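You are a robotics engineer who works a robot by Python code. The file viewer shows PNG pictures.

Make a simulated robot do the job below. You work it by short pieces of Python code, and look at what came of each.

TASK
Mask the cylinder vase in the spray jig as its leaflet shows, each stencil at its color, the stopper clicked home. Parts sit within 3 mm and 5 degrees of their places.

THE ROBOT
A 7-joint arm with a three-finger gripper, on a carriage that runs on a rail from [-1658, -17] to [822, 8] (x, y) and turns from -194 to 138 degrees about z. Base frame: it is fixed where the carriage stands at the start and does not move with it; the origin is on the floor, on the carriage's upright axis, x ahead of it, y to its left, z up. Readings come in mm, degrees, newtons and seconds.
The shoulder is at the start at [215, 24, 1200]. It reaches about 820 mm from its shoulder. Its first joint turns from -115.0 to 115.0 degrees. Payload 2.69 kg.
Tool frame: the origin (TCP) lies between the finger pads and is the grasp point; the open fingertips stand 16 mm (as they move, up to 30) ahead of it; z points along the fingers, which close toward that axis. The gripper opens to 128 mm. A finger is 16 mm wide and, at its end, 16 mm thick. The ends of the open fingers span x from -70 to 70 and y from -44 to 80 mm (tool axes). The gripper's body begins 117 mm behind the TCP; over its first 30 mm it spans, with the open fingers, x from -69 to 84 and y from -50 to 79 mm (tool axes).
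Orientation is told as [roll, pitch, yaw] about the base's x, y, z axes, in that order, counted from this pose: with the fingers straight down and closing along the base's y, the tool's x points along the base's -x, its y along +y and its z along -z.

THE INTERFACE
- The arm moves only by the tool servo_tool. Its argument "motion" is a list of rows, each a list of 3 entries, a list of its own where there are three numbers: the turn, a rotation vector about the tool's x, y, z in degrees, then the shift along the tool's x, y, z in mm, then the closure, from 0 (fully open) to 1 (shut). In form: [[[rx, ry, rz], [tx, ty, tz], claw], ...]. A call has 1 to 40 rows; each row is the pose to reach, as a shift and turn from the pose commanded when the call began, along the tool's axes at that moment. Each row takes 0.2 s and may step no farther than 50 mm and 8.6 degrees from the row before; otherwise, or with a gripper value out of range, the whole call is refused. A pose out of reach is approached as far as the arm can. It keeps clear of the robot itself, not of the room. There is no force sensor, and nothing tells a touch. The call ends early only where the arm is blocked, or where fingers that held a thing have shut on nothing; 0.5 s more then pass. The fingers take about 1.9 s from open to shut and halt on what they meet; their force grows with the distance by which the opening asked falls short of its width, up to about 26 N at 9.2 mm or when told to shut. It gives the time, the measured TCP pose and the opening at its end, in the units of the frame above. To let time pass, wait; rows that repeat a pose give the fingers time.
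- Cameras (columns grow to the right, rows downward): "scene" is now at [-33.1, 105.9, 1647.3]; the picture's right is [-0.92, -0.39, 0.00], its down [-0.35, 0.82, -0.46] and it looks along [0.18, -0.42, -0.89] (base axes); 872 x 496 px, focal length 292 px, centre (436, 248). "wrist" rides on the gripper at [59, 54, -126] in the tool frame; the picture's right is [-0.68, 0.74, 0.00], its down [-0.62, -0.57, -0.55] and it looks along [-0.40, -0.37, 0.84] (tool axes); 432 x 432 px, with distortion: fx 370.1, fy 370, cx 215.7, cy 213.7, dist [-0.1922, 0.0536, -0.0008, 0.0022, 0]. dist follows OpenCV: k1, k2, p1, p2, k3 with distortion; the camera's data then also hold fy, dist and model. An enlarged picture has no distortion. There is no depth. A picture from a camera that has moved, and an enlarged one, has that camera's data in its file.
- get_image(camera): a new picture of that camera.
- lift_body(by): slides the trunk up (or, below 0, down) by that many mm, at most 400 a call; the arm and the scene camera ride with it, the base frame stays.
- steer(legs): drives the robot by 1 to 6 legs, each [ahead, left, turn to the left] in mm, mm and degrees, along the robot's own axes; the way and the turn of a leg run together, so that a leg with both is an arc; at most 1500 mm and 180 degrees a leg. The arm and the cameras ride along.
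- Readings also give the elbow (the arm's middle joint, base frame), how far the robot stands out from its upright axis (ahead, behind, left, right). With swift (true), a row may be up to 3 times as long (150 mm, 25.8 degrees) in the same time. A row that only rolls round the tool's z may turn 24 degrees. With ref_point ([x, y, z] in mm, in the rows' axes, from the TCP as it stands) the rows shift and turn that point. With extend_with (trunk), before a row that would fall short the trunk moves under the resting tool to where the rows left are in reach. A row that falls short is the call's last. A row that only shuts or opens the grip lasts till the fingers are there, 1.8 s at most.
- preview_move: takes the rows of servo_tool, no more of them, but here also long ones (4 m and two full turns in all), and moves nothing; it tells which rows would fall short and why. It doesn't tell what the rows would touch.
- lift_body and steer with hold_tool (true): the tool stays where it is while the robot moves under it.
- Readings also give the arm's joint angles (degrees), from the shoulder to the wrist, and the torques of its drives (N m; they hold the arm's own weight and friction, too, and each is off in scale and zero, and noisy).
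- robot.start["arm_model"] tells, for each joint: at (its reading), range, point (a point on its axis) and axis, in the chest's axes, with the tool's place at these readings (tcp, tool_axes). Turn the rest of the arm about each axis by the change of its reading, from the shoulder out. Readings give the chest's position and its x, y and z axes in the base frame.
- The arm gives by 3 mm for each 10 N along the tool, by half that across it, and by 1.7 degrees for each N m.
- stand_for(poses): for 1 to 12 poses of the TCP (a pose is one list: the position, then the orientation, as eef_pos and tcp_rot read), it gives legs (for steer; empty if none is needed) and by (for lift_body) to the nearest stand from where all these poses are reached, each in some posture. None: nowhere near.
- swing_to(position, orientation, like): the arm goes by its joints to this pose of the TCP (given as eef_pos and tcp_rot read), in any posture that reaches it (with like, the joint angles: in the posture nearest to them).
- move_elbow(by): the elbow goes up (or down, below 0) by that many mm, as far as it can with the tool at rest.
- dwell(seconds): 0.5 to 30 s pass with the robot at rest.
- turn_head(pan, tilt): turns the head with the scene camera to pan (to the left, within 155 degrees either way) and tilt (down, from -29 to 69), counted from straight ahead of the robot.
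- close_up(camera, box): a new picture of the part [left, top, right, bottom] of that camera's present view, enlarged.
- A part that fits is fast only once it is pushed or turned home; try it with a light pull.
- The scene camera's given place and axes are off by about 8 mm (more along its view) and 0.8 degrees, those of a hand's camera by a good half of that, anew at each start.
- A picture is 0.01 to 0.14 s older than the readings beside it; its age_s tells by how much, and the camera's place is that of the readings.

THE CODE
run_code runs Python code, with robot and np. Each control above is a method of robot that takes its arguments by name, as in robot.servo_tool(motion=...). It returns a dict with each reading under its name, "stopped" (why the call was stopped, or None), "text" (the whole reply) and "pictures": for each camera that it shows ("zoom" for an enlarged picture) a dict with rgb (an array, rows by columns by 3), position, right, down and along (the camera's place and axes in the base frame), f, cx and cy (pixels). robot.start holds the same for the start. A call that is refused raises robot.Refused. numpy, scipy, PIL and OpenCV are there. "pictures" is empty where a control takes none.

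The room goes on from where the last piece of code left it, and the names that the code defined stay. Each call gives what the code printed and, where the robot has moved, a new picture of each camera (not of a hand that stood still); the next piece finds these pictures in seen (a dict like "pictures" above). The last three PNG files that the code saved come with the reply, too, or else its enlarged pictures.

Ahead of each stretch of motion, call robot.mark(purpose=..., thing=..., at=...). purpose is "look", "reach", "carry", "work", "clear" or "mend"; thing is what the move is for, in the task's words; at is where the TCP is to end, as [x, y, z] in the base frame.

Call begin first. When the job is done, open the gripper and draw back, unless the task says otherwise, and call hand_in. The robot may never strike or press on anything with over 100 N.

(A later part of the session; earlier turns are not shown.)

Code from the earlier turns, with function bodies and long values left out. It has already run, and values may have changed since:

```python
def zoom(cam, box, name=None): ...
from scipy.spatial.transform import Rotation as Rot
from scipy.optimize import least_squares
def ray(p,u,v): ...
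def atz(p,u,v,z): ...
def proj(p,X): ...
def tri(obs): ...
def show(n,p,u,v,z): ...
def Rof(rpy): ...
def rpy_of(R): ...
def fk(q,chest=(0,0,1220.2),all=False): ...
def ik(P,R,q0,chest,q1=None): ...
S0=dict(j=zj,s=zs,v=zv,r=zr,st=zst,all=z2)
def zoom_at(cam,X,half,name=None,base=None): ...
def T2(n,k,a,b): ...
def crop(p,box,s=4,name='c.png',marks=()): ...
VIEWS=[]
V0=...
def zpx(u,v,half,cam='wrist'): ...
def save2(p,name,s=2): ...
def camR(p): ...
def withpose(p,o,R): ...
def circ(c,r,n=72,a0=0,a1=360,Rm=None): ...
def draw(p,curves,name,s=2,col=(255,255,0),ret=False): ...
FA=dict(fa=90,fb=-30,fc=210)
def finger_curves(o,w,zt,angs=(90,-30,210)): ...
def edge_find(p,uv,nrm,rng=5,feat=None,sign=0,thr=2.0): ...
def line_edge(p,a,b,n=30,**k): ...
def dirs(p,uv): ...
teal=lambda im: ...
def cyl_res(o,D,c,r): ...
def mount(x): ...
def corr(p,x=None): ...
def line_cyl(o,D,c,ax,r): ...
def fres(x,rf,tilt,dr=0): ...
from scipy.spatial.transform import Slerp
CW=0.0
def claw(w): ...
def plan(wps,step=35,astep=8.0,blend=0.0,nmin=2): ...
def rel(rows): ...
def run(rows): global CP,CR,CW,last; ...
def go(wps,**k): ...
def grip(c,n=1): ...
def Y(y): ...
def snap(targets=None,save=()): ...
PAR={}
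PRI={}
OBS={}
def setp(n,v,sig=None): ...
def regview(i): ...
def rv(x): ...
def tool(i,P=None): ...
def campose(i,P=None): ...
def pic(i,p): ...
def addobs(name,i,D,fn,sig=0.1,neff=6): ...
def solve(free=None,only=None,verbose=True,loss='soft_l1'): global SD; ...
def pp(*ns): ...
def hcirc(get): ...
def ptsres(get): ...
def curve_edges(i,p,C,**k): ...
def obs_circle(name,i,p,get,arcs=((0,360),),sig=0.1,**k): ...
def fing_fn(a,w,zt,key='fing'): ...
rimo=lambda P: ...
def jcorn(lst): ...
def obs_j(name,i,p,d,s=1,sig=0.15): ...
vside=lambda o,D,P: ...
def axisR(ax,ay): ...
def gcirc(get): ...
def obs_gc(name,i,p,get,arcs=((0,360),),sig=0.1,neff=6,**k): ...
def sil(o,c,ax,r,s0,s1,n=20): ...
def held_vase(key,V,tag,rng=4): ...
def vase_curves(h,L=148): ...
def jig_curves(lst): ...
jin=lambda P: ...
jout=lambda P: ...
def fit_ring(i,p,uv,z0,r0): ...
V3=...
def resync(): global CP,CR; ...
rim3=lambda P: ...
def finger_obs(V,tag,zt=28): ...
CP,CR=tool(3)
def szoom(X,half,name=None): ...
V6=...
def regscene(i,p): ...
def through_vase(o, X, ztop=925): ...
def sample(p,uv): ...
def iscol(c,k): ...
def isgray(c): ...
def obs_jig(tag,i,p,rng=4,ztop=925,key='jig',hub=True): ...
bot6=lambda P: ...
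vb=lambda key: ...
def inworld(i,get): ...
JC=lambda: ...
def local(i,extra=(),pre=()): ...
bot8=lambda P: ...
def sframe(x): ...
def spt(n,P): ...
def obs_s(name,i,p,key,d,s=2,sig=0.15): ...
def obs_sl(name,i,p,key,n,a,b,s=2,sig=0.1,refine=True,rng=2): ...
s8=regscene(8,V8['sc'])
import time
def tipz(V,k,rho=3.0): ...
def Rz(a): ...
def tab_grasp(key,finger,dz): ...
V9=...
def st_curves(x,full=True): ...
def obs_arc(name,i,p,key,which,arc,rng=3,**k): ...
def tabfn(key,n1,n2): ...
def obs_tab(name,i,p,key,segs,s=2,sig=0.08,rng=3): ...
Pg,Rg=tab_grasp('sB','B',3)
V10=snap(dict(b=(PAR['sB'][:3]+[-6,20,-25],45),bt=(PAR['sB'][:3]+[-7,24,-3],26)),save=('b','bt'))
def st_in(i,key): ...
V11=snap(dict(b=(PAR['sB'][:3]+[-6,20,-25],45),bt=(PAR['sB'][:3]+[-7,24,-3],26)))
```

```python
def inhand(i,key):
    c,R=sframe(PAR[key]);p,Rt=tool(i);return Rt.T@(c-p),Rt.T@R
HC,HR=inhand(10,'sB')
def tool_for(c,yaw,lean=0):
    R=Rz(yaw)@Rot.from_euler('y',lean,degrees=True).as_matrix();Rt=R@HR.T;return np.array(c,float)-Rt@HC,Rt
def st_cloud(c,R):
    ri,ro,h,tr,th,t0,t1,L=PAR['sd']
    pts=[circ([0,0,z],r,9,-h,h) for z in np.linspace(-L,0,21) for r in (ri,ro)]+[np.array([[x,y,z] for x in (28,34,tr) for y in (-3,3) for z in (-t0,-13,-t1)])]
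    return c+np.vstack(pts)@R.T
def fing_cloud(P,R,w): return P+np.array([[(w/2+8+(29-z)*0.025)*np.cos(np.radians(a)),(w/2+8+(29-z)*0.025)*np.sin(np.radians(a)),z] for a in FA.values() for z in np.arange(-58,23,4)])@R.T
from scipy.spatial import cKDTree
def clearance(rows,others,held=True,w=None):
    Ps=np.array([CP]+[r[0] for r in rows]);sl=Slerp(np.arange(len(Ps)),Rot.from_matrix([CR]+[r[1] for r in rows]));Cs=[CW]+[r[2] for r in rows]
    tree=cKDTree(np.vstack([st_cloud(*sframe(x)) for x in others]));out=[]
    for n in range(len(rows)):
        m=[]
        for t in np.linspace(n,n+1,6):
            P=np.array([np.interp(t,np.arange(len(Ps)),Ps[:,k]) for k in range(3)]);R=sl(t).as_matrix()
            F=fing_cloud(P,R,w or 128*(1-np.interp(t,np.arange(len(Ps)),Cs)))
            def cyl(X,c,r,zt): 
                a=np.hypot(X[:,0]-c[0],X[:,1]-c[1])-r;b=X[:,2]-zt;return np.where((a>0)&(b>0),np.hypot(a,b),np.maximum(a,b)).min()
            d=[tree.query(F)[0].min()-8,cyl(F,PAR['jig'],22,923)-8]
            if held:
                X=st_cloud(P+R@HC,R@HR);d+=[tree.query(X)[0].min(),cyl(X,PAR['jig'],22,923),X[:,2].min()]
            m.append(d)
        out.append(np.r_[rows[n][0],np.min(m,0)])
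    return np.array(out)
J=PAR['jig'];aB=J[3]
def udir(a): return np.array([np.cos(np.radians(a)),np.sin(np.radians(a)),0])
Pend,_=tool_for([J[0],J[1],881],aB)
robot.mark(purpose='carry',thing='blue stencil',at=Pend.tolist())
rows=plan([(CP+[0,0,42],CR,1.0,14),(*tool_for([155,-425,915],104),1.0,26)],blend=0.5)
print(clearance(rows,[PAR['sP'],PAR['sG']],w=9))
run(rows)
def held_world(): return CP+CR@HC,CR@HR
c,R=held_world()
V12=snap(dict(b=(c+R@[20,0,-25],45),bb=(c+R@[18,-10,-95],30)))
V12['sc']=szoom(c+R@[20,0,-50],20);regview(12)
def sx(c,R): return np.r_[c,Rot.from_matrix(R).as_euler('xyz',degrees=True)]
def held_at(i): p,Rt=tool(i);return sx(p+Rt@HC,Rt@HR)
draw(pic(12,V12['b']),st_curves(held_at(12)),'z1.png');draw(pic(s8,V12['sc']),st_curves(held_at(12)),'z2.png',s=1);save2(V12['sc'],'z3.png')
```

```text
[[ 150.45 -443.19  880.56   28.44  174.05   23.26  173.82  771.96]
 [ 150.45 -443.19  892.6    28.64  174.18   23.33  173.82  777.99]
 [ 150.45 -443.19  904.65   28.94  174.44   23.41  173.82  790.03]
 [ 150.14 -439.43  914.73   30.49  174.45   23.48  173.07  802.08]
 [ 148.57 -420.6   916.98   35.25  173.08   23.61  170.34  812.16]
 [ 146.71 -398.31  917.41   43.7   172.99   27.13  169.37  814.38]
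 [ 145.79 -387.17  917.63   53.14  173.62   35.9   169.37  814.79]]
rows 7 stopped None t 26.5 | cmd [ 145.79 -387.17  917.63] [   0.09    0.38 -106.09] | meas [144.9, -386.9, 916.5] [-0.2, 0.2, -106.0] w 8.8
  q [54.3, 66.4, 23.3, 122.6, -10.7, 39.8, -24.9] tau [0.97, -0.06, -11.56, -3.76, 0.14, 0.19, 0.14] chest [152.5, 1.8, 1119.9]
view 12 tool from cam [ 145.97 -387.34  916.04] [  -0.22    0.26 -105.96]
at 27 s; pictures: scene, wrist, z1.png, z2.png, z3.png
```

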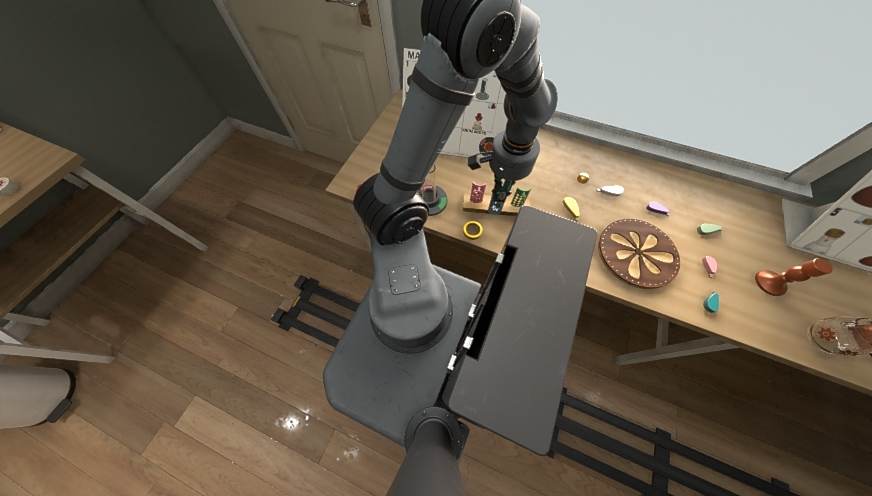

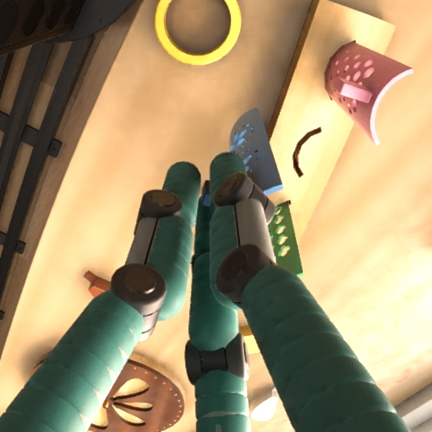

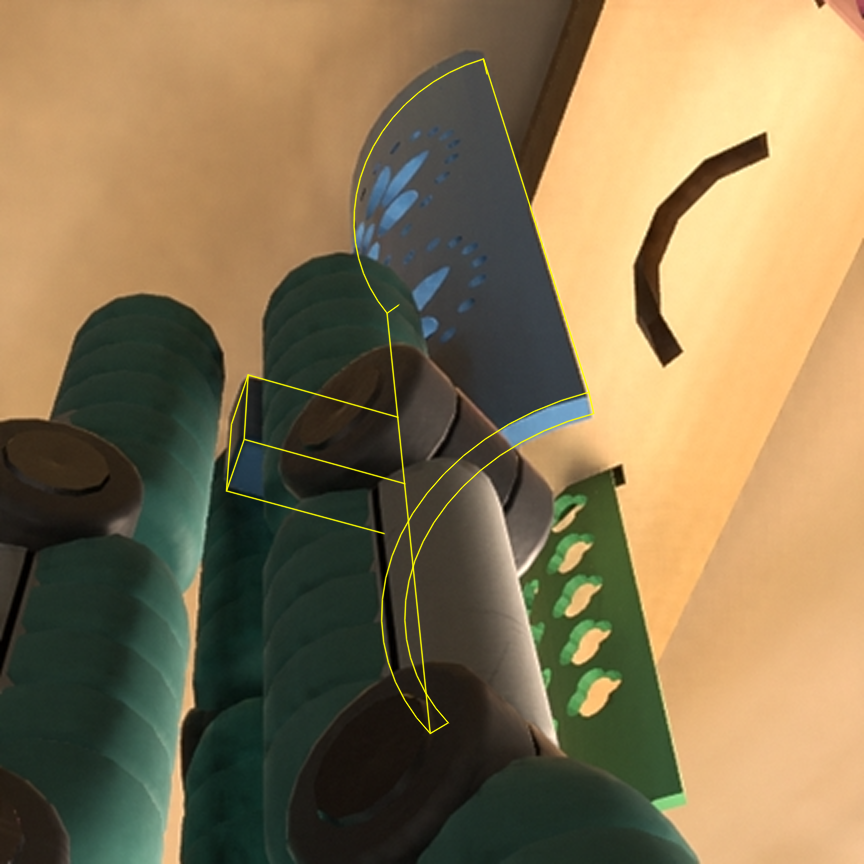

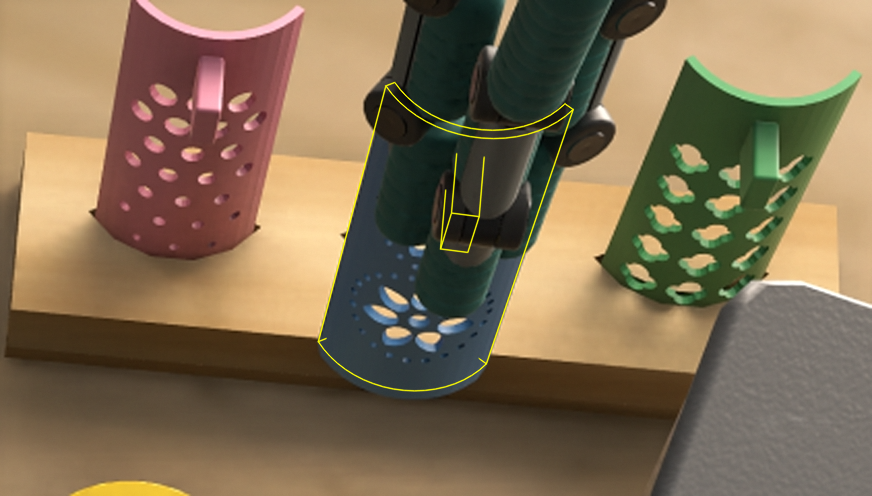

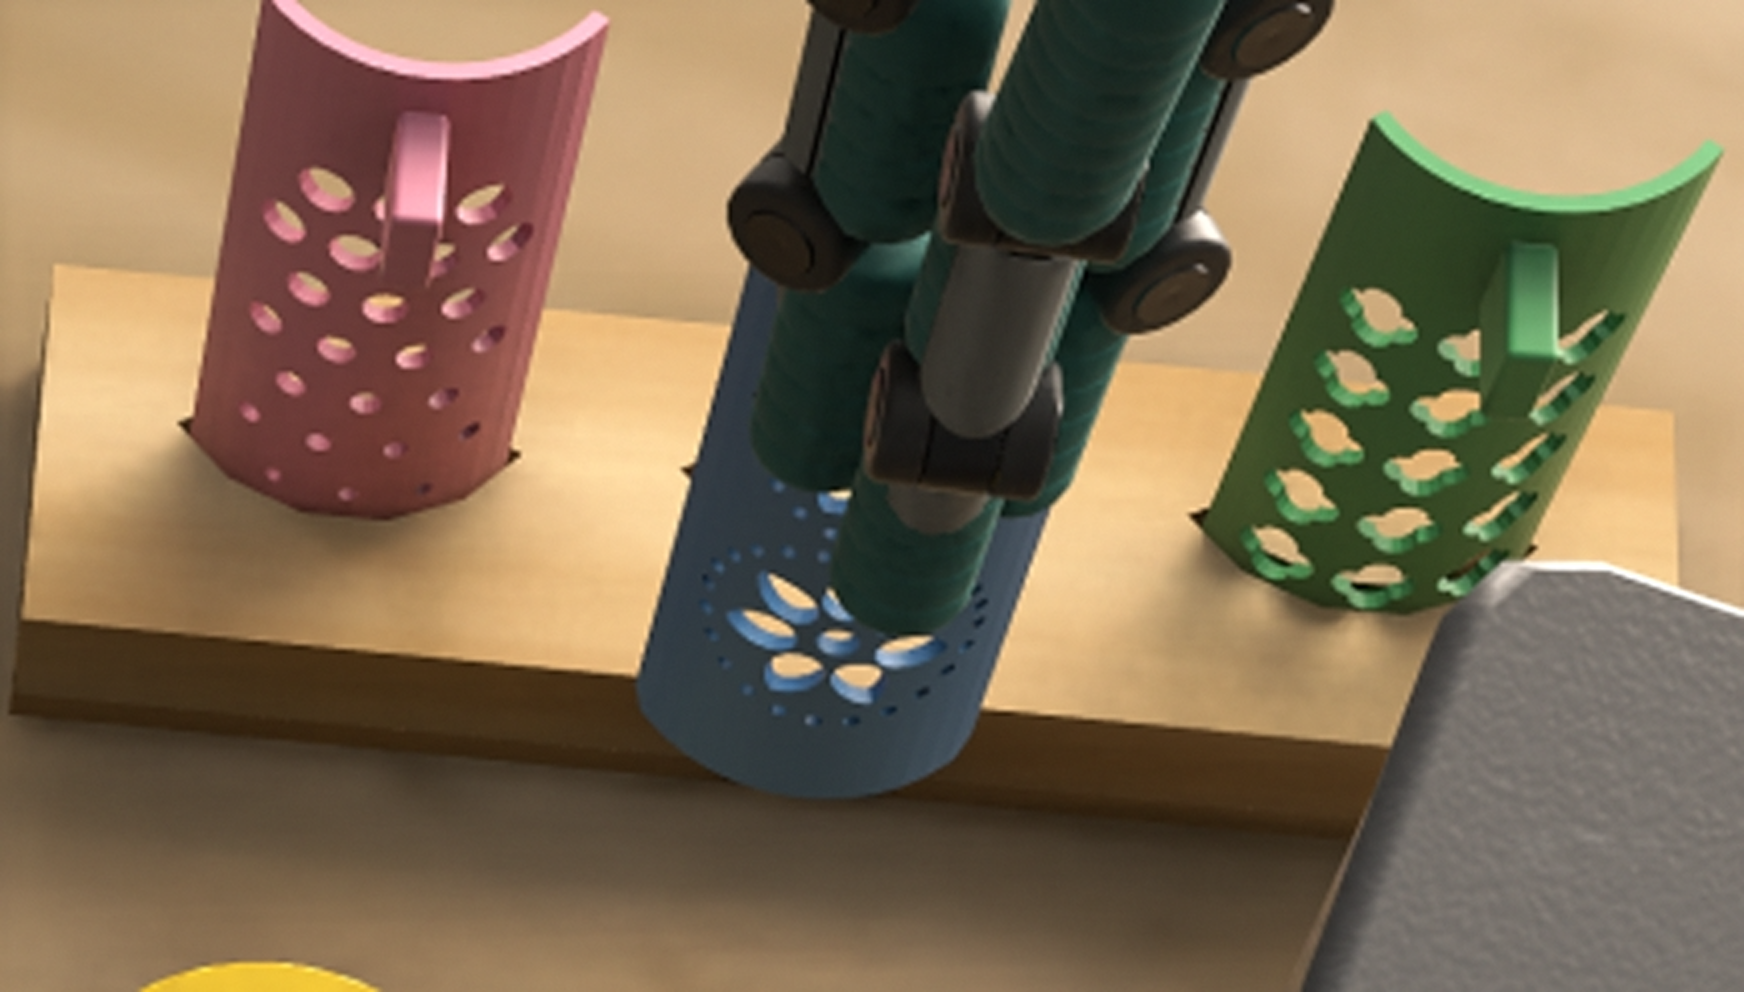

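```python
class PD(dict):
    def __missing__(s,k):
        h,i=k.split('@');c,R=sframe(s[h]);p,Rt=tool(int(i),s);return sx(p+Rt@c,Rt@R)
PAR=PD(PAR)
def solve(free=None,only=None,verbose=True):
    names=list(free or PAR);idx=np.r_[0,np.cumsum([len(PAR[n]) for n in names])]
    obs={k:v for k,v in OBS.items() if only is None or only(k,v)}
    def un(x):
        P=PD(PAR)
        for j,n in enumerate(names):P[n]=x[idx[j]:idx[j+1]]
        return P
    def res(x,d=False):
        P=un(x);C={};out={}
        for k,(i,D,fn,sg) in obs.items():
            if i not in C:C[i]=campose(i,P)
            o,R=C[i];r=np.ravel(fn(o,D@R.T,P))
            out[k]=r if d else np.sign(r)*0.4*np.sqrt(2*(np.sqrt(1+(r/0.4)**2)-1))/sg
        if d:return out
        return np.concatenate(list(out.values())+[(P[n]-PRI[n][0])/PRI[n][1] for n in names])
    s=least_squares(res,np.concatenate([PAR[n] for n in names]),x_scale='jac',max_nfev=8 if len(names)>10 else 25,ftol=1e-4)
    PAR.update(un(s.x));sd=np.sqrt(np.diag(np.linalg.pinv(s.jac.T@s.jac)))
    global SD;SD={n:sd[idx[j]:idx[j+1]] for j,n in enumerate(names)}
    if verbose: print('cost',round(s.cost,1),{k:round(float(np.sqrt(np.mean(r**2))),2) for k,r in res(s.x,True).items() if verbose==2 or np.sqrt(np.mean(r**2))>0.28})
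setp('hB',sx(HC,HR),[.7,.7,.5,1,1,1])
V12['r']=zpx(198,48,48);V12['p']=zpx(368,92,56)
obs_s('hB12','T',V12['b'],'hB',{'o-':(586,396),'i-':(592,417)},2,.1)
obs_sl('hB12l','T',V12['b'],'hB','o-',(492,85),(582,380))
obs_tab('hB12','T',V12['b'],'hB',{('tb-','tb+'):((246,384),(234,420))})
PAR['sd'][7]=104.5
s12=regscene(12,V12['sc'])
obs_s('sPs12',s12,V12['sc'],'sP',{'i+':(597,11),'o+':(610,21)},2,.3);obs_s('sGs12',s12,V12['sc'],'sG',{'o-':(1371,121),'i-':(1385,111),'i+':(1713,141),'o+':(1724,151)},2,.3)
obs_sl('hB12s1',s12,V12['sc'],'hB@12','o-',(745,275),(642,668),2,.2);obs_sl('hB12s2',s12,V12['sc'],'hB@12','o+',(1044,520),(984,700),2,.2)
for rg in (4,2):
    obs_arc('hB12O','T',V12['bb'],'hB','O',(-50,5),rng=rg);obs_arc('hB12Os',s12,V12['sc'],'hB@12','O',(-45,45),rng=rg,thr=1,sig=.2)
    solve(free=['hB','sd','d12','d'+s12],verbose=False)
save2(V12['r'],'z1.png');save2(V12['p'],'z2.png');draw(pic('T',V12['bb']),st_curves(PAR['hB']),'z3.png')
pp('hB','sd');print(sx(HC,HR))
```

```text
hB [ -33.53   18.74    2.1  -180.14   -0.34  -29.19] +- [0.18 0.19 0.43 0.17 0.15 0.32]
  sd [ 22.44  24.68  56.01  40.7    3.     6.56  19.92 102.1 ] +- [0.03 0.02 0.04 0.02 0.03 0.04 0.05 1.22]
[ -33.81   19.33    2.43 -179.73   -0.29  -30.09]
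at 27 s; pictures: z1.png, z2.png, z3.png
```

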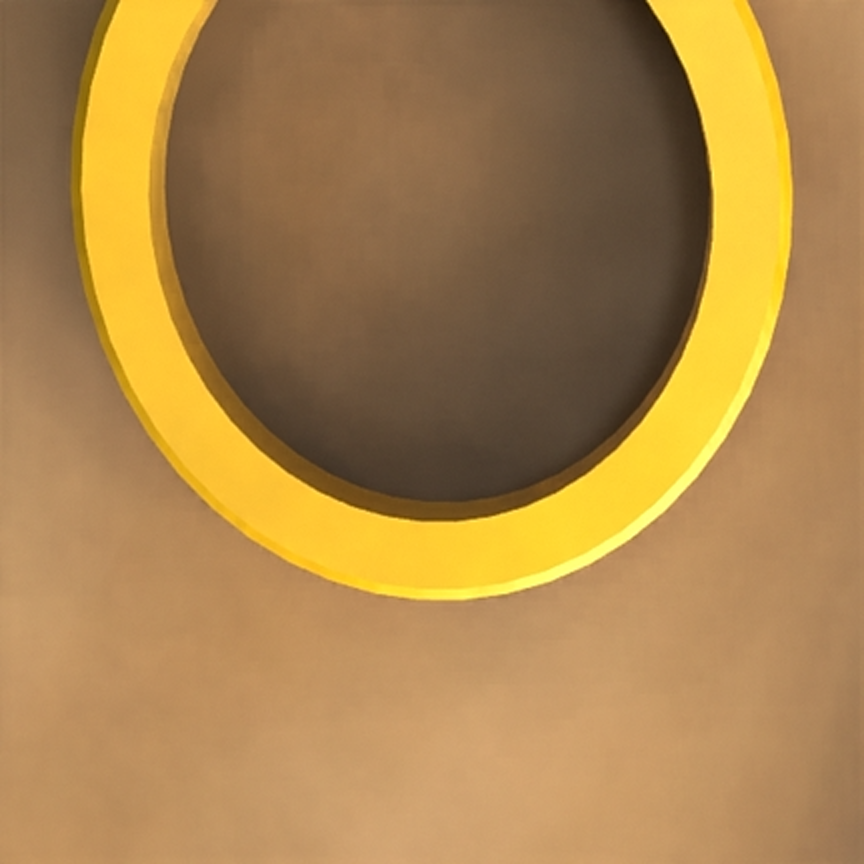

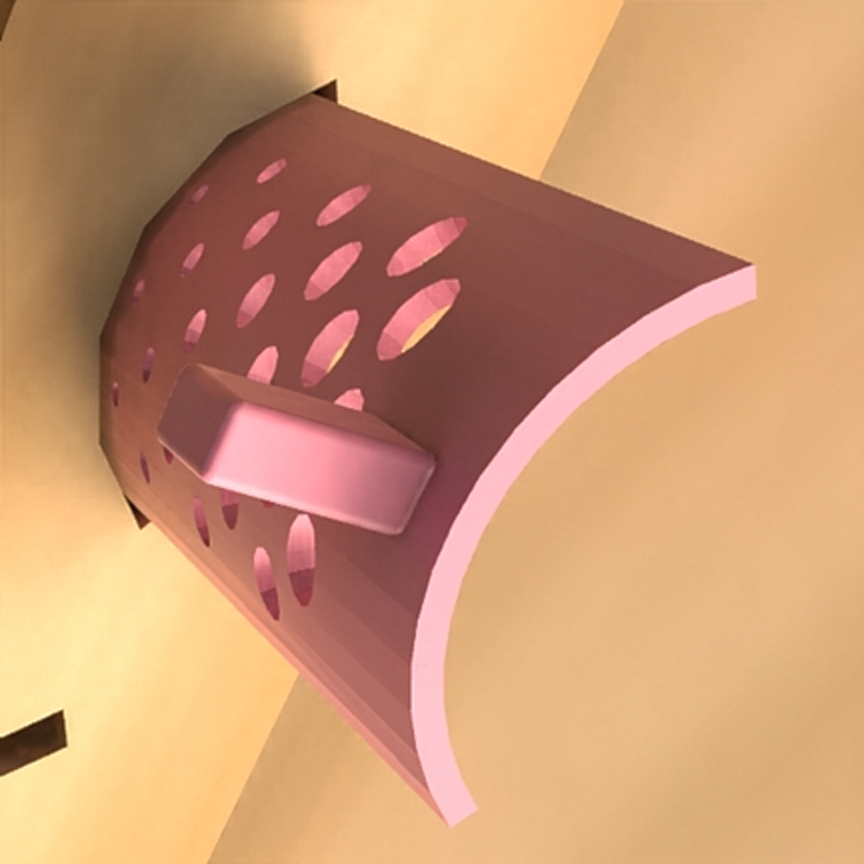

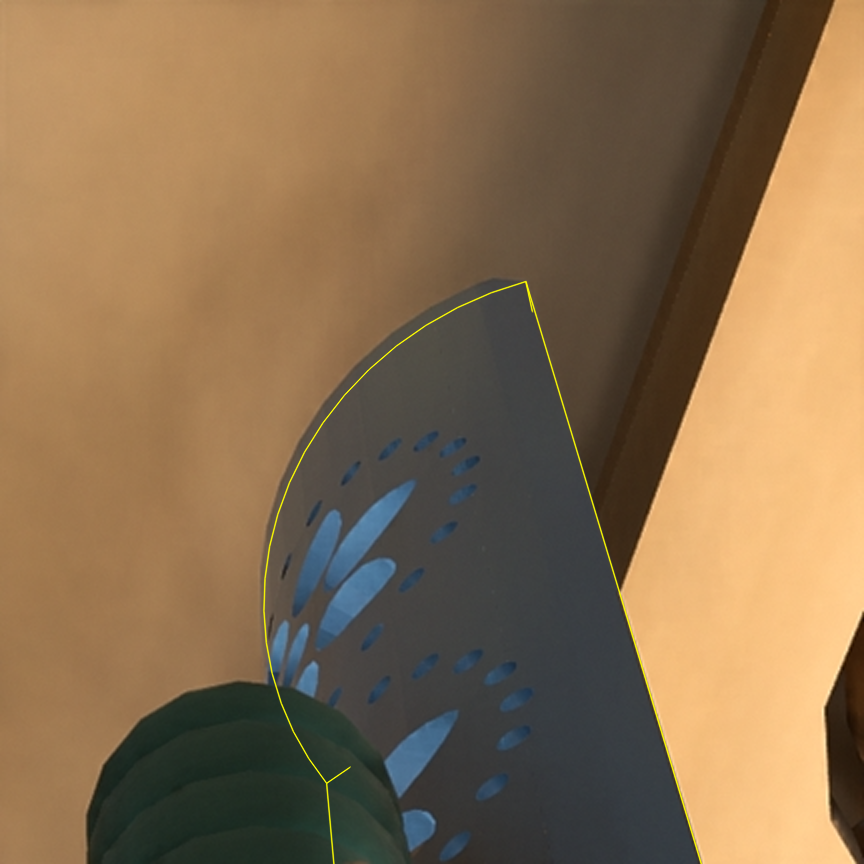

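```python
def arcget(key,which):
    def get(P):
        c,R=sframe(P[key]);return (c-(P['sd'][7]*R[:,2] if which in 'OI' else 0),P['sd'][0 if which in 'iI' else 1],R)
    return get
addobs('hB12O','T',dirs(V12['bb'],np.array([(490,279),(440,301),(390,335),(345,378),(305,430),(277,490),(262,550)])/2),gcirc(arcget('hB','O')))
addobs('hB12Os',s12,dirs(V12['sc'],np.array([(660,727),(700,762),(760,789),(830,798),(900,786),(955,757)])/2),gcirc(arcget('hB@12','O')),.3)
obs_s('sP12',12,V12['p'],'sP',{'o-':(754,265),'i-':(757,298),'o+':(451,828),'i+':(478,811)},2,.1)
obs_sl('sP12l',12,V12['p'],'sP','o-',(345,106),(745,261));obs_sl('sP12m',12,V12['p'],'sP','o+',(160,527),(290,661))
solve(free=['hB','sd','d12','d'+s12],verbose=False)
blue=lambda im:im[...,2]-im[...,0]
print(len(obs_arc('hB12O','T',V12['bb'],'hB','O',(-48,5),rng=3,feat=blue,thr=.8)),len(obs_arc('hB12Os',s12,V12['sc'],'hB@12','O',(-45,45),rng=3,thr=.8,feat=blue,sig=.2)))
setp('ring',[198,-346,778,22.7,29])
rin=lambda P:(P['ring'][:3],P['ring'][3]);rout=lambda P:(P['ring'][:3]-[0,0,.8],P['ring'][4])
addobs('ri12',12,dirs(V12['r'],np.array([(150,200),(440,521),(713,200),(200,380),(660,400)])/2),hcirc(rin));addobs('ro12',12,dirs(V12['r'],np.array([(72,200),(440,601),(792,200)])/2),hcirc(rout))
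addobs('riS0','S0',dirs(S0['r'],[(316,247),(524,247),(420,157),(420,337)]),hcirc(rin),.3)
solve(free=['ring'],only=lambda k,v:k in('ri12','ro12','riS0'),verbose=False)
obs_circle('ri12',12,V12['r'],rin,rng=3,feat=lambda im:im[...,0]);obs_circle('ro12',12,V12['r'],rout,rng=3,feat=lambda im:im[...,1]-im[...,2])
obs_circle('ri6',6,V6['r'],rin,arcs=((0,170),),rng=8);obs_circle('ri9',9,V9['r'],rin,rng=6,feat=lambda im:im[...,0])
t0=time.time();solve();pp('xm','hB','sd','ring','sG','sP','jig');print(time.time()-t0)
draw(pic('T',V12['bb']),st_curves(PAR['hB']),'z1.png')
c=PAR['ring'];draw(pic(6,V6['r']),[circ(c[:3],c[3]),circ(c[:3]-[0,0,.8],c[4]),circ([c[0],c[1],764],c[4])],'z2.png')
HC,HR=sframe(PAR['hB']);J=PAR['jig'];aB=J[3];L=PAR['sd'][7];Jc=np.array([J[0],J[1],0])
ZH=PAR['jh'][0]+6+L
rows=plan([(*tool_for([290,-368,912],80),1.0,34),(*tool_for(Jc+28*udir(80)+[0,0,ZH+2],aB),1.0,26),(*tool_for(Jc+5*udir(aB)+[0,0,ZH],aB),1.0,12)],blend=0.7)
print(clearance(rows,[PAR['sP'],PAR['sG']],w=9))
```

```text
8 15
cost 252.5 {'rimS0': 0.35, 'hvs61': 0.32, 'svs60': 0.34, 'sPs': 0.29, 'sPs12': 1.21, 'sGs12': 0.68, 'hB12s1': 0.3, 'riS0': 0.41}
  xm [-2.63  3.1   1.65 -0.14  0.48 -0.17] +- [0.31 0.31 0.54 0.04 0.05 0.02]
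  hB [ -33.37   19.06    2.26 -180.78    0.31  -29.69] +- [0.35 0.31 0.44 0.18 0.13 0.27]
  sd [22.36 24.61 56.01 40.59  3.    6.55 19.91 99.45] +- [0.1  0.1  0.32 0.16 0.03 0.06 0.06 0.82]
  ring [ 192.14 -346.38  778.12   22.25   28.55] +- [0.49 0.35 0.65 0.04 0.06]
  sG [  98.39 -495.78  872.42   -0.32    2.27  107.1 ] +- [0.58 0.41 0.63 0.11 0.13 0.14]
  sP [ 223.32 -457.57  872.7     0.36    1.89  107.04] +- [0.46 0.37 0.6  0.07 0.12 0.07]
  jig [ 363.14 -399.98  774.12   63.74] +- [0.4  0.33 0.64 0.04]
5.006970405578613
[[ 160.42 -381.64  917.28   50.4   160.52   29.34  154.45  815.23]
 [ 189.69 -370.58  916.59   45.48  132.87   23.85  127.36  814.64]
 [ 218.96 -359.51  915.89   45.62  106.58   24.59  101.21  814.07]
 [ 248.23 -348.45  915.2    51.78   82.56   34.67   76.61  813.49]
 [ 277.43 -337.54  914.48   65.35   62.5    47.08   54.96  812.9 ]
 [ 304.41 -331.85  912.88   87.39   46.56   70.77   37.11  811.38]
 [ 328.5  -332.95  910.15  108.13   32.56   92.87   21.54  808.65]
 [ 352.16 -335.03  907.25  121.13   24.6   107.36   12.29  805.75]
 [ 374.29 -337.67  904.47  135.28   23.62  121.97   11.36  802.97]
 [ 383.83 -344.77  902.67  150.2    22.39  137.23   12.87  801.17]
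 [ 382.99 -355.55  901.69  146.95   13.15  134.47    6.15  800.19]
 [ 382.36 -361.02  901.22  143.56    8.41  131.21    3.49  799.72]]
at 27 s; pictures: z1.png, z2.png
```

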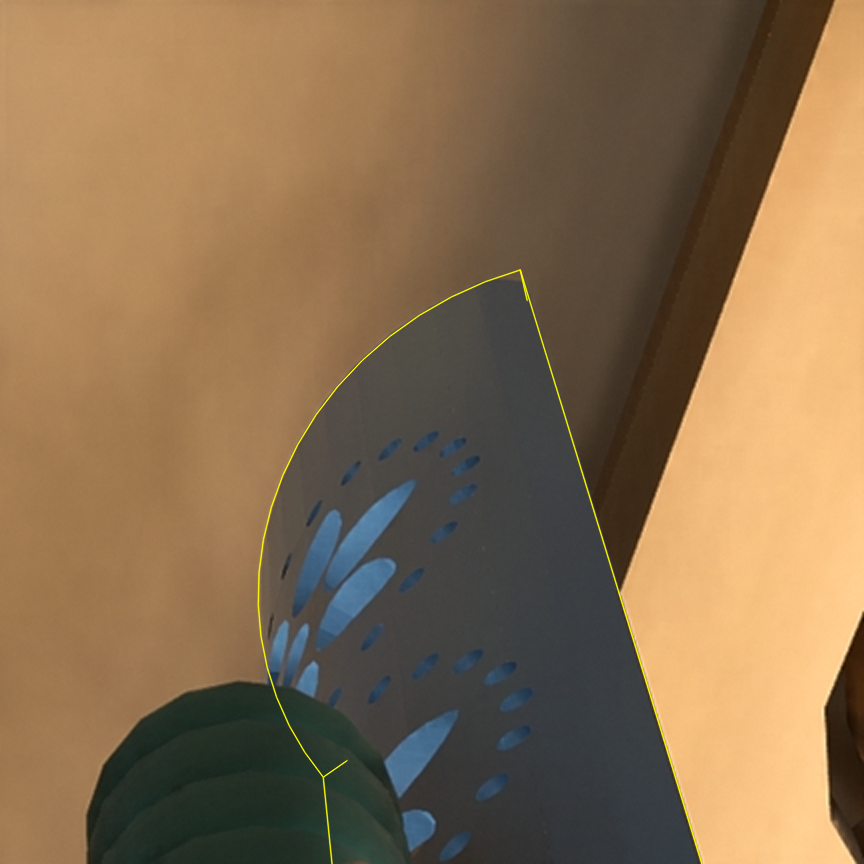

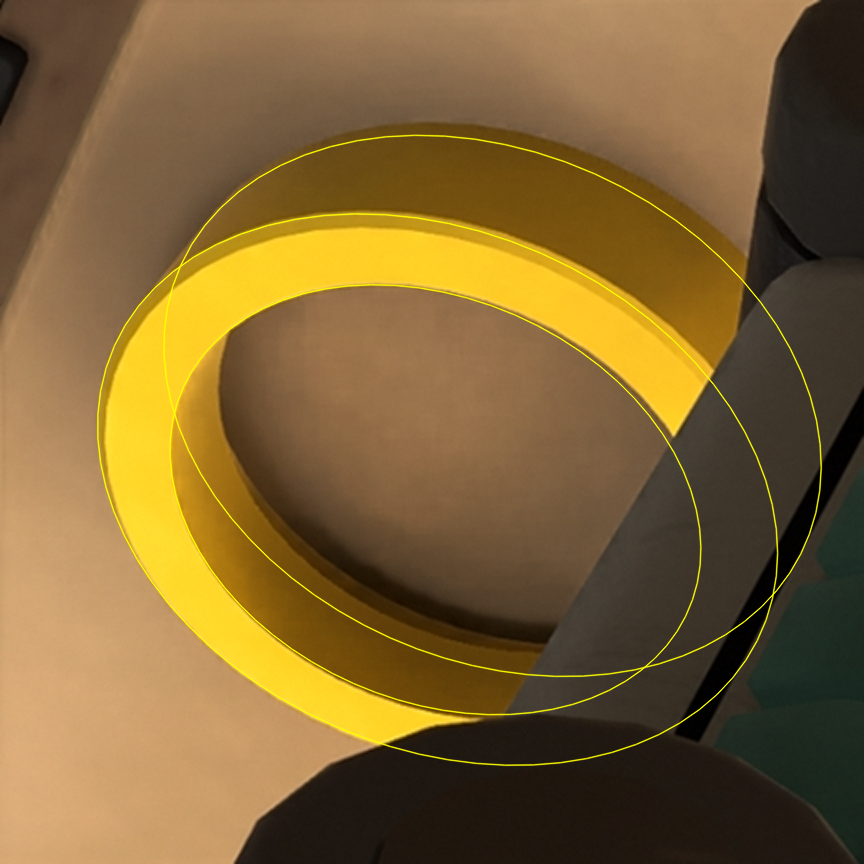

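```python
def costs(top=14):
    out={}
    for k,(i,D,fn,sg) in OBS.items():
        o,R=campose(i);r=np.ravel(fn(o,D@R.T,PAR));out[k]=(round(float((0.16*(np.sqrt(1+(r/.4)**2)-1)).sum()/sg**2),1),round(float(np.sqrt((r**2).mean())),2))
    for n in PAR: out['pri_'+n]=(round(float((((PAR[n]-PRI[n][0])/PRI[n][1])**2).sum()/2),1),0)
    print(sorted(out.items(),key=lambda kv:-kv[1][0])[:top])
costs();pp('d'+s12,'d'+s8,'dS1','d12')
print({k:v for k,v in V12['sc'].items() if k!='rgb'})
draw(pic(s12,V12['sc']),st_curves(PAR['hB@12'])+st_curves(PAR['sP'])+st_curves(PAR['sG']),'z1.png',s=1)
```

```text
[('sPs12', (22.2, 1.21)), ('pri_d12', (22.0, 0)), ('sGs12', (19.3, 0.68)), ('rim0', (18.3, 0.27)), ('sP12', (15.9, 0.17)), ('ri9', (12.2, 0.22)), ('hvr6', (10.5, 0.2)), ('j6', (5.9, 0.12)), ('sPs', (4.5, 0.29)), ('sBs', (4.1, 0.28)), ('hvs61', (3.7, 0.32)), ('hB12Os', (3.3, 0.22)), ('pri_d0', (3.2, 0)), ('sP9', (3.1, 0.07))]
  dS12x [ 0.16  0.15  0.12  0.01 -0.01  0.04] +- [0.51 0.55 0.83 0.04 0.04 0.04]
  dS8x [-0.26  0.06  0.81  0.01  0.01 -0.01] +- [0.51 0.52 0.71 0.04 0.04 0.04]
  dS1 [ 0.01 -0.27 -0.44  0.01 -0.01 -0.06] +- [0.84 0.79 0.77 0.06 0.05 0.05]
  d12 [-0.15  1.15 -1.83 -0.44  0.03  0.28] +- [0.33 0.29 0.27 0.08 0.07 0.06]
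{'position': array([ 119.5,  107.6, 1547.2]), 'right': array([-0.92, -0.39,  0.  ]), 'down': array([-0.35,  0.82, -0.46]), 'along': array([ 0.18, -0.42, -0.89]), 'f': 3614.3, 'cx': -323.3, 'cy': 811.6, 'age_s': 0.086}
at 27 s; pictures: z1.png
```

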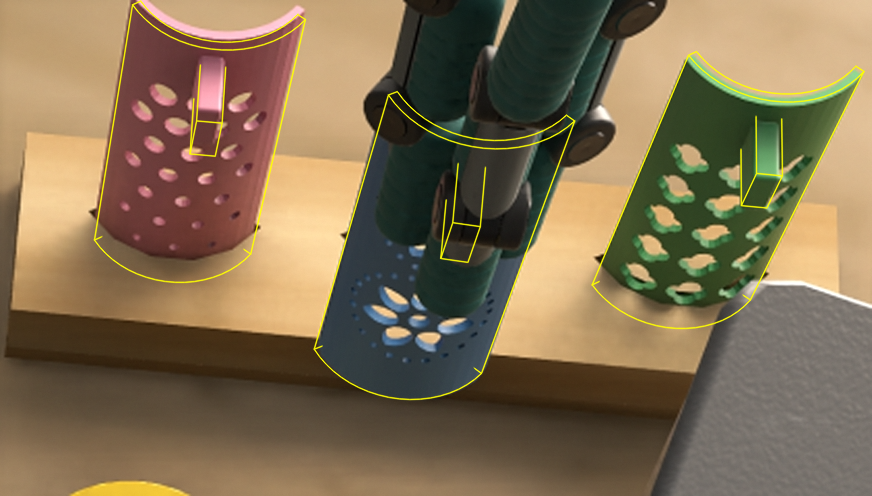

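```python
setp('sP2',PAR['sP'],[3,3,1,1,3,1]);setp('sG2',PAR['sG'],[3,3,1,1,3,1])
obs_s('sP12',12,V12['p'],'sP2',{'o-':(754,265),'i-':(757,298),'o+':(451,828),'i+':(478,811)},2,.1)
obs_sl('sP12l',12,V12['p'],'sP2','o-',(345,106),(745,261));obs_sl('sP12m',12,V12['p'],'sP2','o+',(160,527),(290,661))
obs_s('sPs12',s12,V12['sc'],'sP2',{'i+':(597,11),'o+':(610,21)},2,.3);obs_s('sGs12',s12,V12['sc'],'sG2',{'o-':(1371,121),'i-':(1385,111),'i+':(1713,141),'o+':(1724,151)},2,.3)
obs_sl('sGs12l',s12,V12['sc'],'sG2','o-',(1362,140),(1212,505),2,.2);obs_sl('sPs12l',s12,V12['sc'],'sP2','o-',(258,20),(194,410),2,.2)
obs_s('sG12',12,V12['b'],'sG2',{'o-':(682,793),'i-':(687,804)},2,.15);obs_sl('sG12l',12,V12['b'],'sG2','i-',(618,495),(682,780))
OBS.pop('ri9');OBS.pop('ri6');PAR['d12'][:]=0
solve();costs();pp('xm','hB','sd','ring','sG2','sP2','jig','d12')
draw(pic(s12,V12['sc']),st_curves(PAR['hB@12'])+st_curves(PAR['sP2'])+st_curves(PAR['sG2']),'z1.png',s=1)
```

```text
cost 129.3 {'hvs61': 0.32, 'svs60': 0.33}
[('rim0', (17.8, 0.27)), ('hvr6', (10.4, 0.2)), ('j6', (4.8, 0.11)), ('hvs61', (3.6, 0.32)), ('sBs', (3.3, 0.24)), ('sPs', (3.1, 0.23)), ('pri_d0', (3.0, 0)), ('j8', (2.9, 0.08)), ('rim3', (2.7, 0.1)), ('rim1', (2.6, 0.1)), ('sP9', (2.4, 0.06)), ('j3', (2.3, 0.06)), ('svs60', (2.2, 0.33)), ('pri_xm', (2.2, 0))]
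  xm [-2.54  3.16  1.22 -0.17  0.51 -0.17] +- [0.31 0.3  0.48 0.05 0.05 0.02]
  hB [ -33.56   18.78    2.28 -180.3    -0.15  -29.08] +- [0.35 0.3  0.43 0.15 0.11 0.27]
  sd [ 22.46  24.7   55.96  40.71   3.     6.56  19.91 103.88] +- [0.1  0.11 0.32 0.16 0.03 0.06 0.07 0.7 ]
  ring [ 192.22 -346.7   778.6    22.5    28.82] +- [0.53 0.54 1.19 0.1  0.13]
  sG2 [  97.53 -493.68  872.44   -0.18    2.52  107.11] +- [0.62 0.68 0.63 0.27 0.26 0.49]
  sP2 [ 223.27 -460.45  871.84   -0.02    0.05  106.9 ] +- [0.55 0.62 0.6  0.13 0.32 0.2 ]
  jig [ 363.44 -399.77  774.34   63.73] +- [0.39 0.33 0.57 0.04]
  d12 [-0.28 -0.14  0.31 -0.04  0.06  0.03] +- [0.43 0.48 0.42 0.1  0.08 0.09]
at 27 s; pictures: z1.png
```

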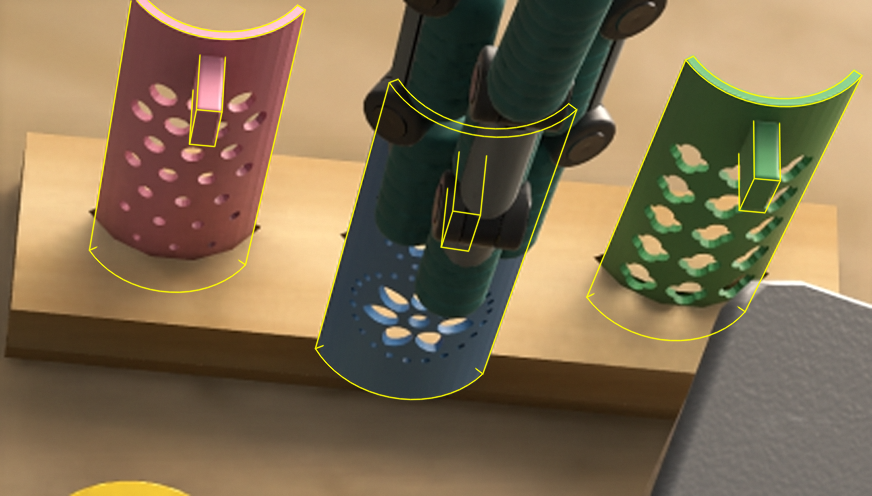

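```python
for p,pts in ((V11['sc'],[(32,431),(46,270),(781,334)]),(V12['sc'],[(12,309),(27,132),(837,206)])):
    print([atz(pic(s12,p),*u,784) for u in pts])
HC,HR=sframe(PAR['hB']);J=PAR['jig'];aB=J[3];L=PAR['sd'][7];Jc=np.array([J[0],J[1],0]);XM=PAR['xm'].copy()
ZH=PAR['jh'][0]+6+L
rows=plan([(*tool_for([290,-368,914],80),1.0,34),(*tool_for(Jc+28*udir(80)+[0,0,ZH+4],aB),1.0,26),(*tool_for(Jc+4*udir(aB)+[0,0,ZH],aB),1.0,12)],blend=0.7)
print(clearance(rows,[PAR['sP2'],PAR['sG2']],w=9).min(0))
robot.mark(purpose='carry',thing='blue stencil',at=tool_for(Jc+[0,0,885],aB)[0].tolist())
run(rows)
def snap_jig(held=True):
    c,R=held_world();t=dict(j=([363.5,-399.8,780],70),jh=([363.5,-399.8,794],38),vt=([363.5,-399.8,923],34))
    if held: t.update(b=(c+R@[20,0,-25],45),bb=(c+R@[18,-5,-100],30))
    V=snap(t);i=len(VIEWS)-1;regview(i)
    V['sc']=szoom([363.5,-399.8,800],24);V['sct']=szoom([363.5,-399.8,870],24);V['sid']=regscene(i,V['sc']);V['i']=i
    for rg in (9,3):
        n=obs_jig(str(i),i,V['j'],rng=rg);local(i)
        m=obs_jig(V['sid'],V['sid'],V['sc'],rng=rg/2);local(V['sid'])
    print('jig pts',n,m,'tool',tool(i)[0],rpy_of(tool(i)[1]),'d',PAR[f'd{i}'],PAR['d'+V['sid']])
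    return V
V13=snap_jig()
draw(pic(13,V13['j']),st_curves(PAR['hB@13'])+JC(),'z1.png');draw(pic('T',V13['b']),st_curves(PAR['hB']),'z2.png');draw(pic(V13['sid'],V13['sc']),st_curves(PAR['hB@13'])+JC(),'z3.png',s=1)
```

```text
[array([ 248.63, -405.41,  784.  ]), array([ 265.08, -458.93,  784.  ]), array([  65.03, -520.75,  784.  ])]
[array([ 248.06, -405.29,  784.  ]), array([ 264.59, -458.79,  784.  ]), array([  63.71, -519.72,  784.  ])]
[ 160.55 -381.58  906.2    47.65    7.31   25.89    2.92  799.95]
rows 12 stopped None t 29.3 | cmd [ 382.15 -361.66  906.2 ] [  -0.33   -0.02 -145.35] | meas [380.5, -361.9, 907.0] [-0.5, 0.1, -145.4] w 8.8
  q [23.0, 62.0, 24.8, 123.6, -9.7, 37.1, 50.8] tau [0.27, 0.58, -12.08, -2.62, 0.33, 0.07, 0.06] chest [152.5, 1.7, 1119.9]
view 13 tool from cam [ 380.64 -362.09  904.97] [  -0.41    0.21 -145.42]
jig pts 76 76 tool [ 381.34 -361.23  906.18] [  -0.47    0.22 -145.34] d [ 0.78  0.76  0.19  0.05 -0.04  0.07] [ 0.12 -0.05 -0.15  0.   -0.02 -0.01]
at 29 s; pictures: scene, wrist, z1.png, z2.png, z3.png
```

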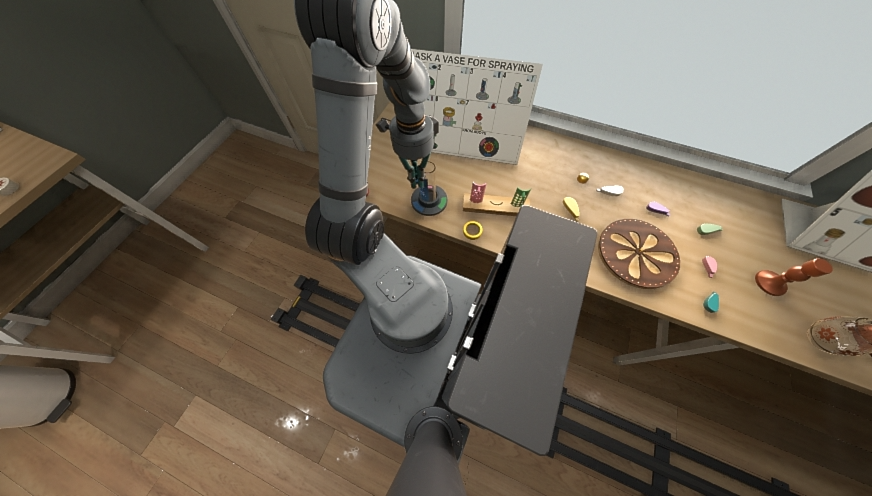

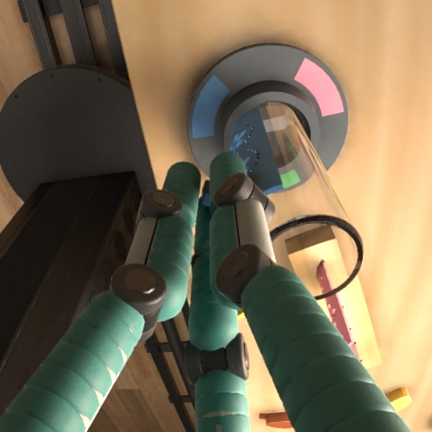

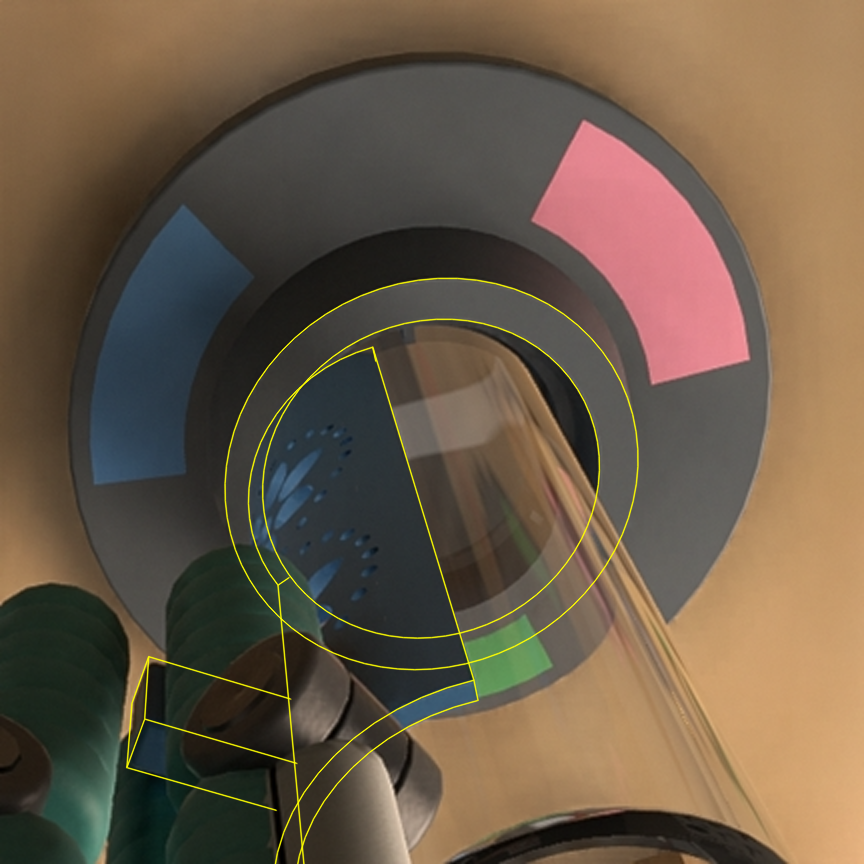

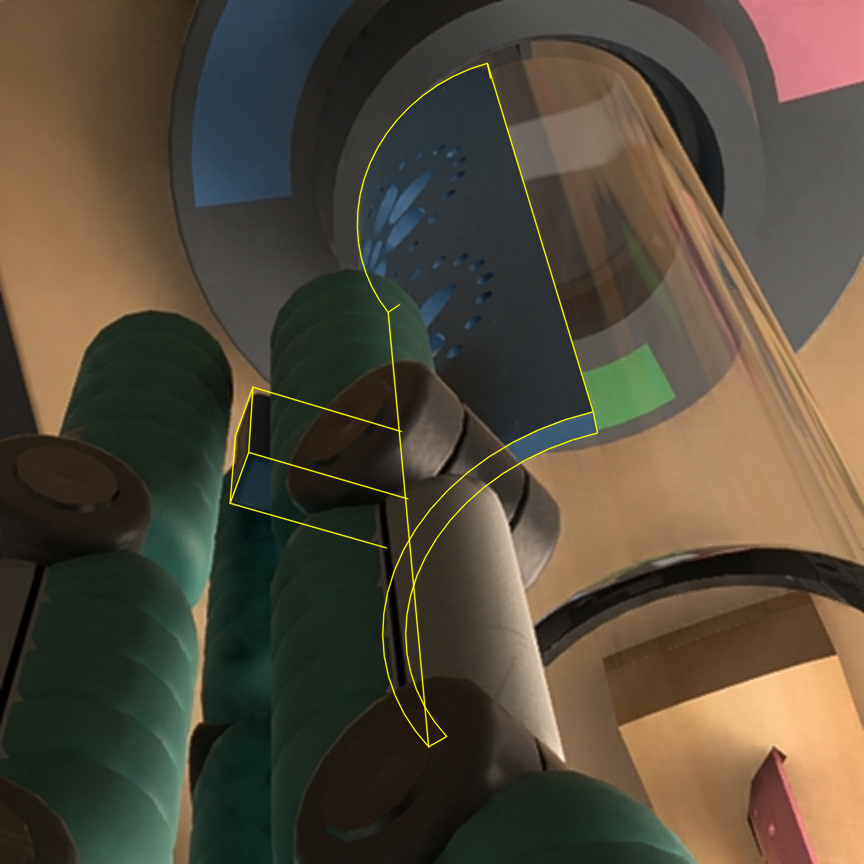

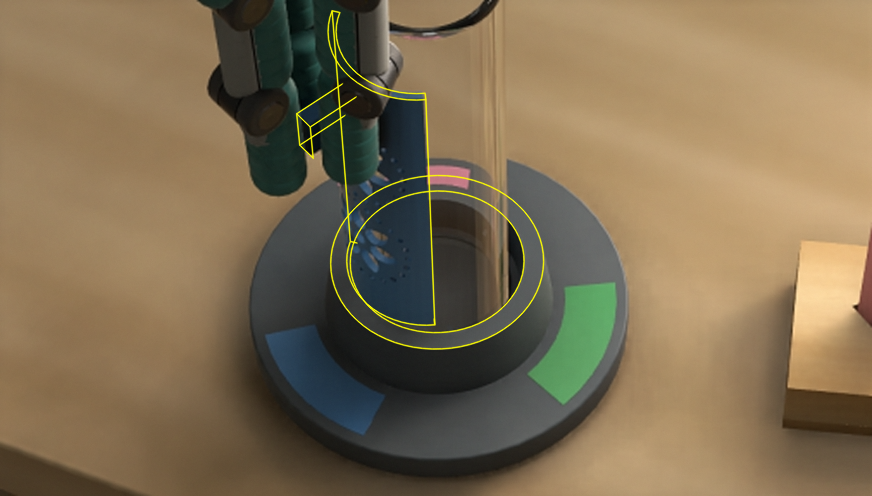

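```python
obs_sl('hB13s',V13['sid'],V13['sc'],'hB@13','o+',(426,105),(434,315),1,.15)
obs_s('hB13c',V13['sid'],V13['sc'],'hB@13',{'o+':(426,100),'i+':(426,93.5)},1,.4)
setp('vtop',[363.5,-399.8,923]);vtop=lambda P:(P['vtop'],P['vr'][0])
for rg in (8,3):
    obs_circle('vt13',13,V13['vt'],vtop,arcs=((-190,20),),rng=rg);obs_circle('vt13s',V13['sid'],V13['sct'],vtop,arcs=((130,330),),rng=rg/3,sig=.3)
    solve(free=['vtop'],only=lambda k,v:k.startswith('vt13'),verbose=False)
solve();pp('xm','hB','jig','vtop','sd','d13')
def relj(key,k):
    c,R=sframe(PAR[key]);J=PAR['jig'];A=Rz(J[3]+120*k);Jc=np.array([J[0],J[1],0]);L=PAR['sd'][7]
    b=A.T@(c+R@[20,0,-L]-Jc)-[20,0,0];t=A.T@(c+R@[20,0,0]-Jc)-[20,0,0]
    e=Rot.from_matrix(A.T@R).as_euler('xyz',degrees=True)
    print(key,'foot (rad,lat,z)',b,'top',t,'angles',e);return b,t,e
relj('hB@13',0)
X,e=tri([(pic(6,V6['jh']),157/2,452/2),(pic(0,V0['j']),240/2,499/2),(pic(3,V3['j']),267/2,457/2)]);d=X-PAR['jig'][:3];print('rib outer',X,e,np.hypot(*d[:2]),np.degrees(np.arctan2(d[1],d[0]))-PAR['jig'][3])
X,e=tri([(pic(0,V0['j']),256/2,503/2),(pic(3,V3['j']),283/2,461/2)]);print(X,e)
for u in [(583,205),(568,236),(575,202),(591,209)]:
    d=atz(pic(6,V6['jh']),u[0]/2,u[1]/2,789.5)-PAR['jig'][:3];print(np.hypot(*d[:2]),np.degrees(np.arctan2(d[1],d[0]))-PAR['jig'][3])
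print('ledge out',fit_ring(6,V6['jh'],[(166,400),(175,330),(205,268),(250,218)],782,25),fit_ring(3,V3['j'],[(298,468),(330,520),(390,565),(450,584),(490,584)],782,25))
draw(pic(13,V13['vt']),[circ(PAR['vtop'],PAR['vr'][0])],'z1.png')
```

```text
cost 156.9 {'hvs61': 0.32, 'svs60': 0.33}
  xm [-2.7   2.98  1.35 -0.19  0.51 -0.17] +- [0.28 0.28 0.43 0.04 0.05 0.02]
  hB [ -33.6    18.68    2.2  -180.28   -0.17  -29.05] +- [0.31 0.27 0.4  0.11 0.09 0.22]
  jig [ 363.21 -399.97  774.18   63.72] +- [0.36 0.28 0.51 0.04]
  vtop [ 363.27 -399.52  922.56] +- [0.4  0.33 0.49]
  sd [ 22.46  24.7   55.92  40.7    3.     6.55  19.9  103.97] +- [0.1  0.1  0.31 0.16 0.03 0.06 0.07 0.53]
  d13 [ 0.71  0.71  0.12 -0.02 -0.05  0.07] +- [0.25 0.34 0.26 0.08 0.07 0.06]
hB@13 foot (rad,lat,z) [  4.6    0.91 799.76] top [  4.25   0.94 903.73] angles [-0.01 -0.19 -0.01]
rib outer [ 349.07 -379.    790.36] [0.08, 0.11, 0.04] 25.297506922434042 60.280457591209604
[ 350.32 -381.2   790.43] [0.05, 0.05]
25.1748422680823 -60.05418904300337
22.2926212131848 -60.70872144164856
25.041133190874394 -58.382620325431084
25.260336706590518 -61.81389488745247
ledge out (array([782.71,  25.42]), array([-0.16,  0.2 ,  0.11, -0.15])) (array([783.18,  24.2 ]), array([-0.19, -0.32, -0.08,  0.31,  0.27]))
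at 29 s; pictures: z1.png
```

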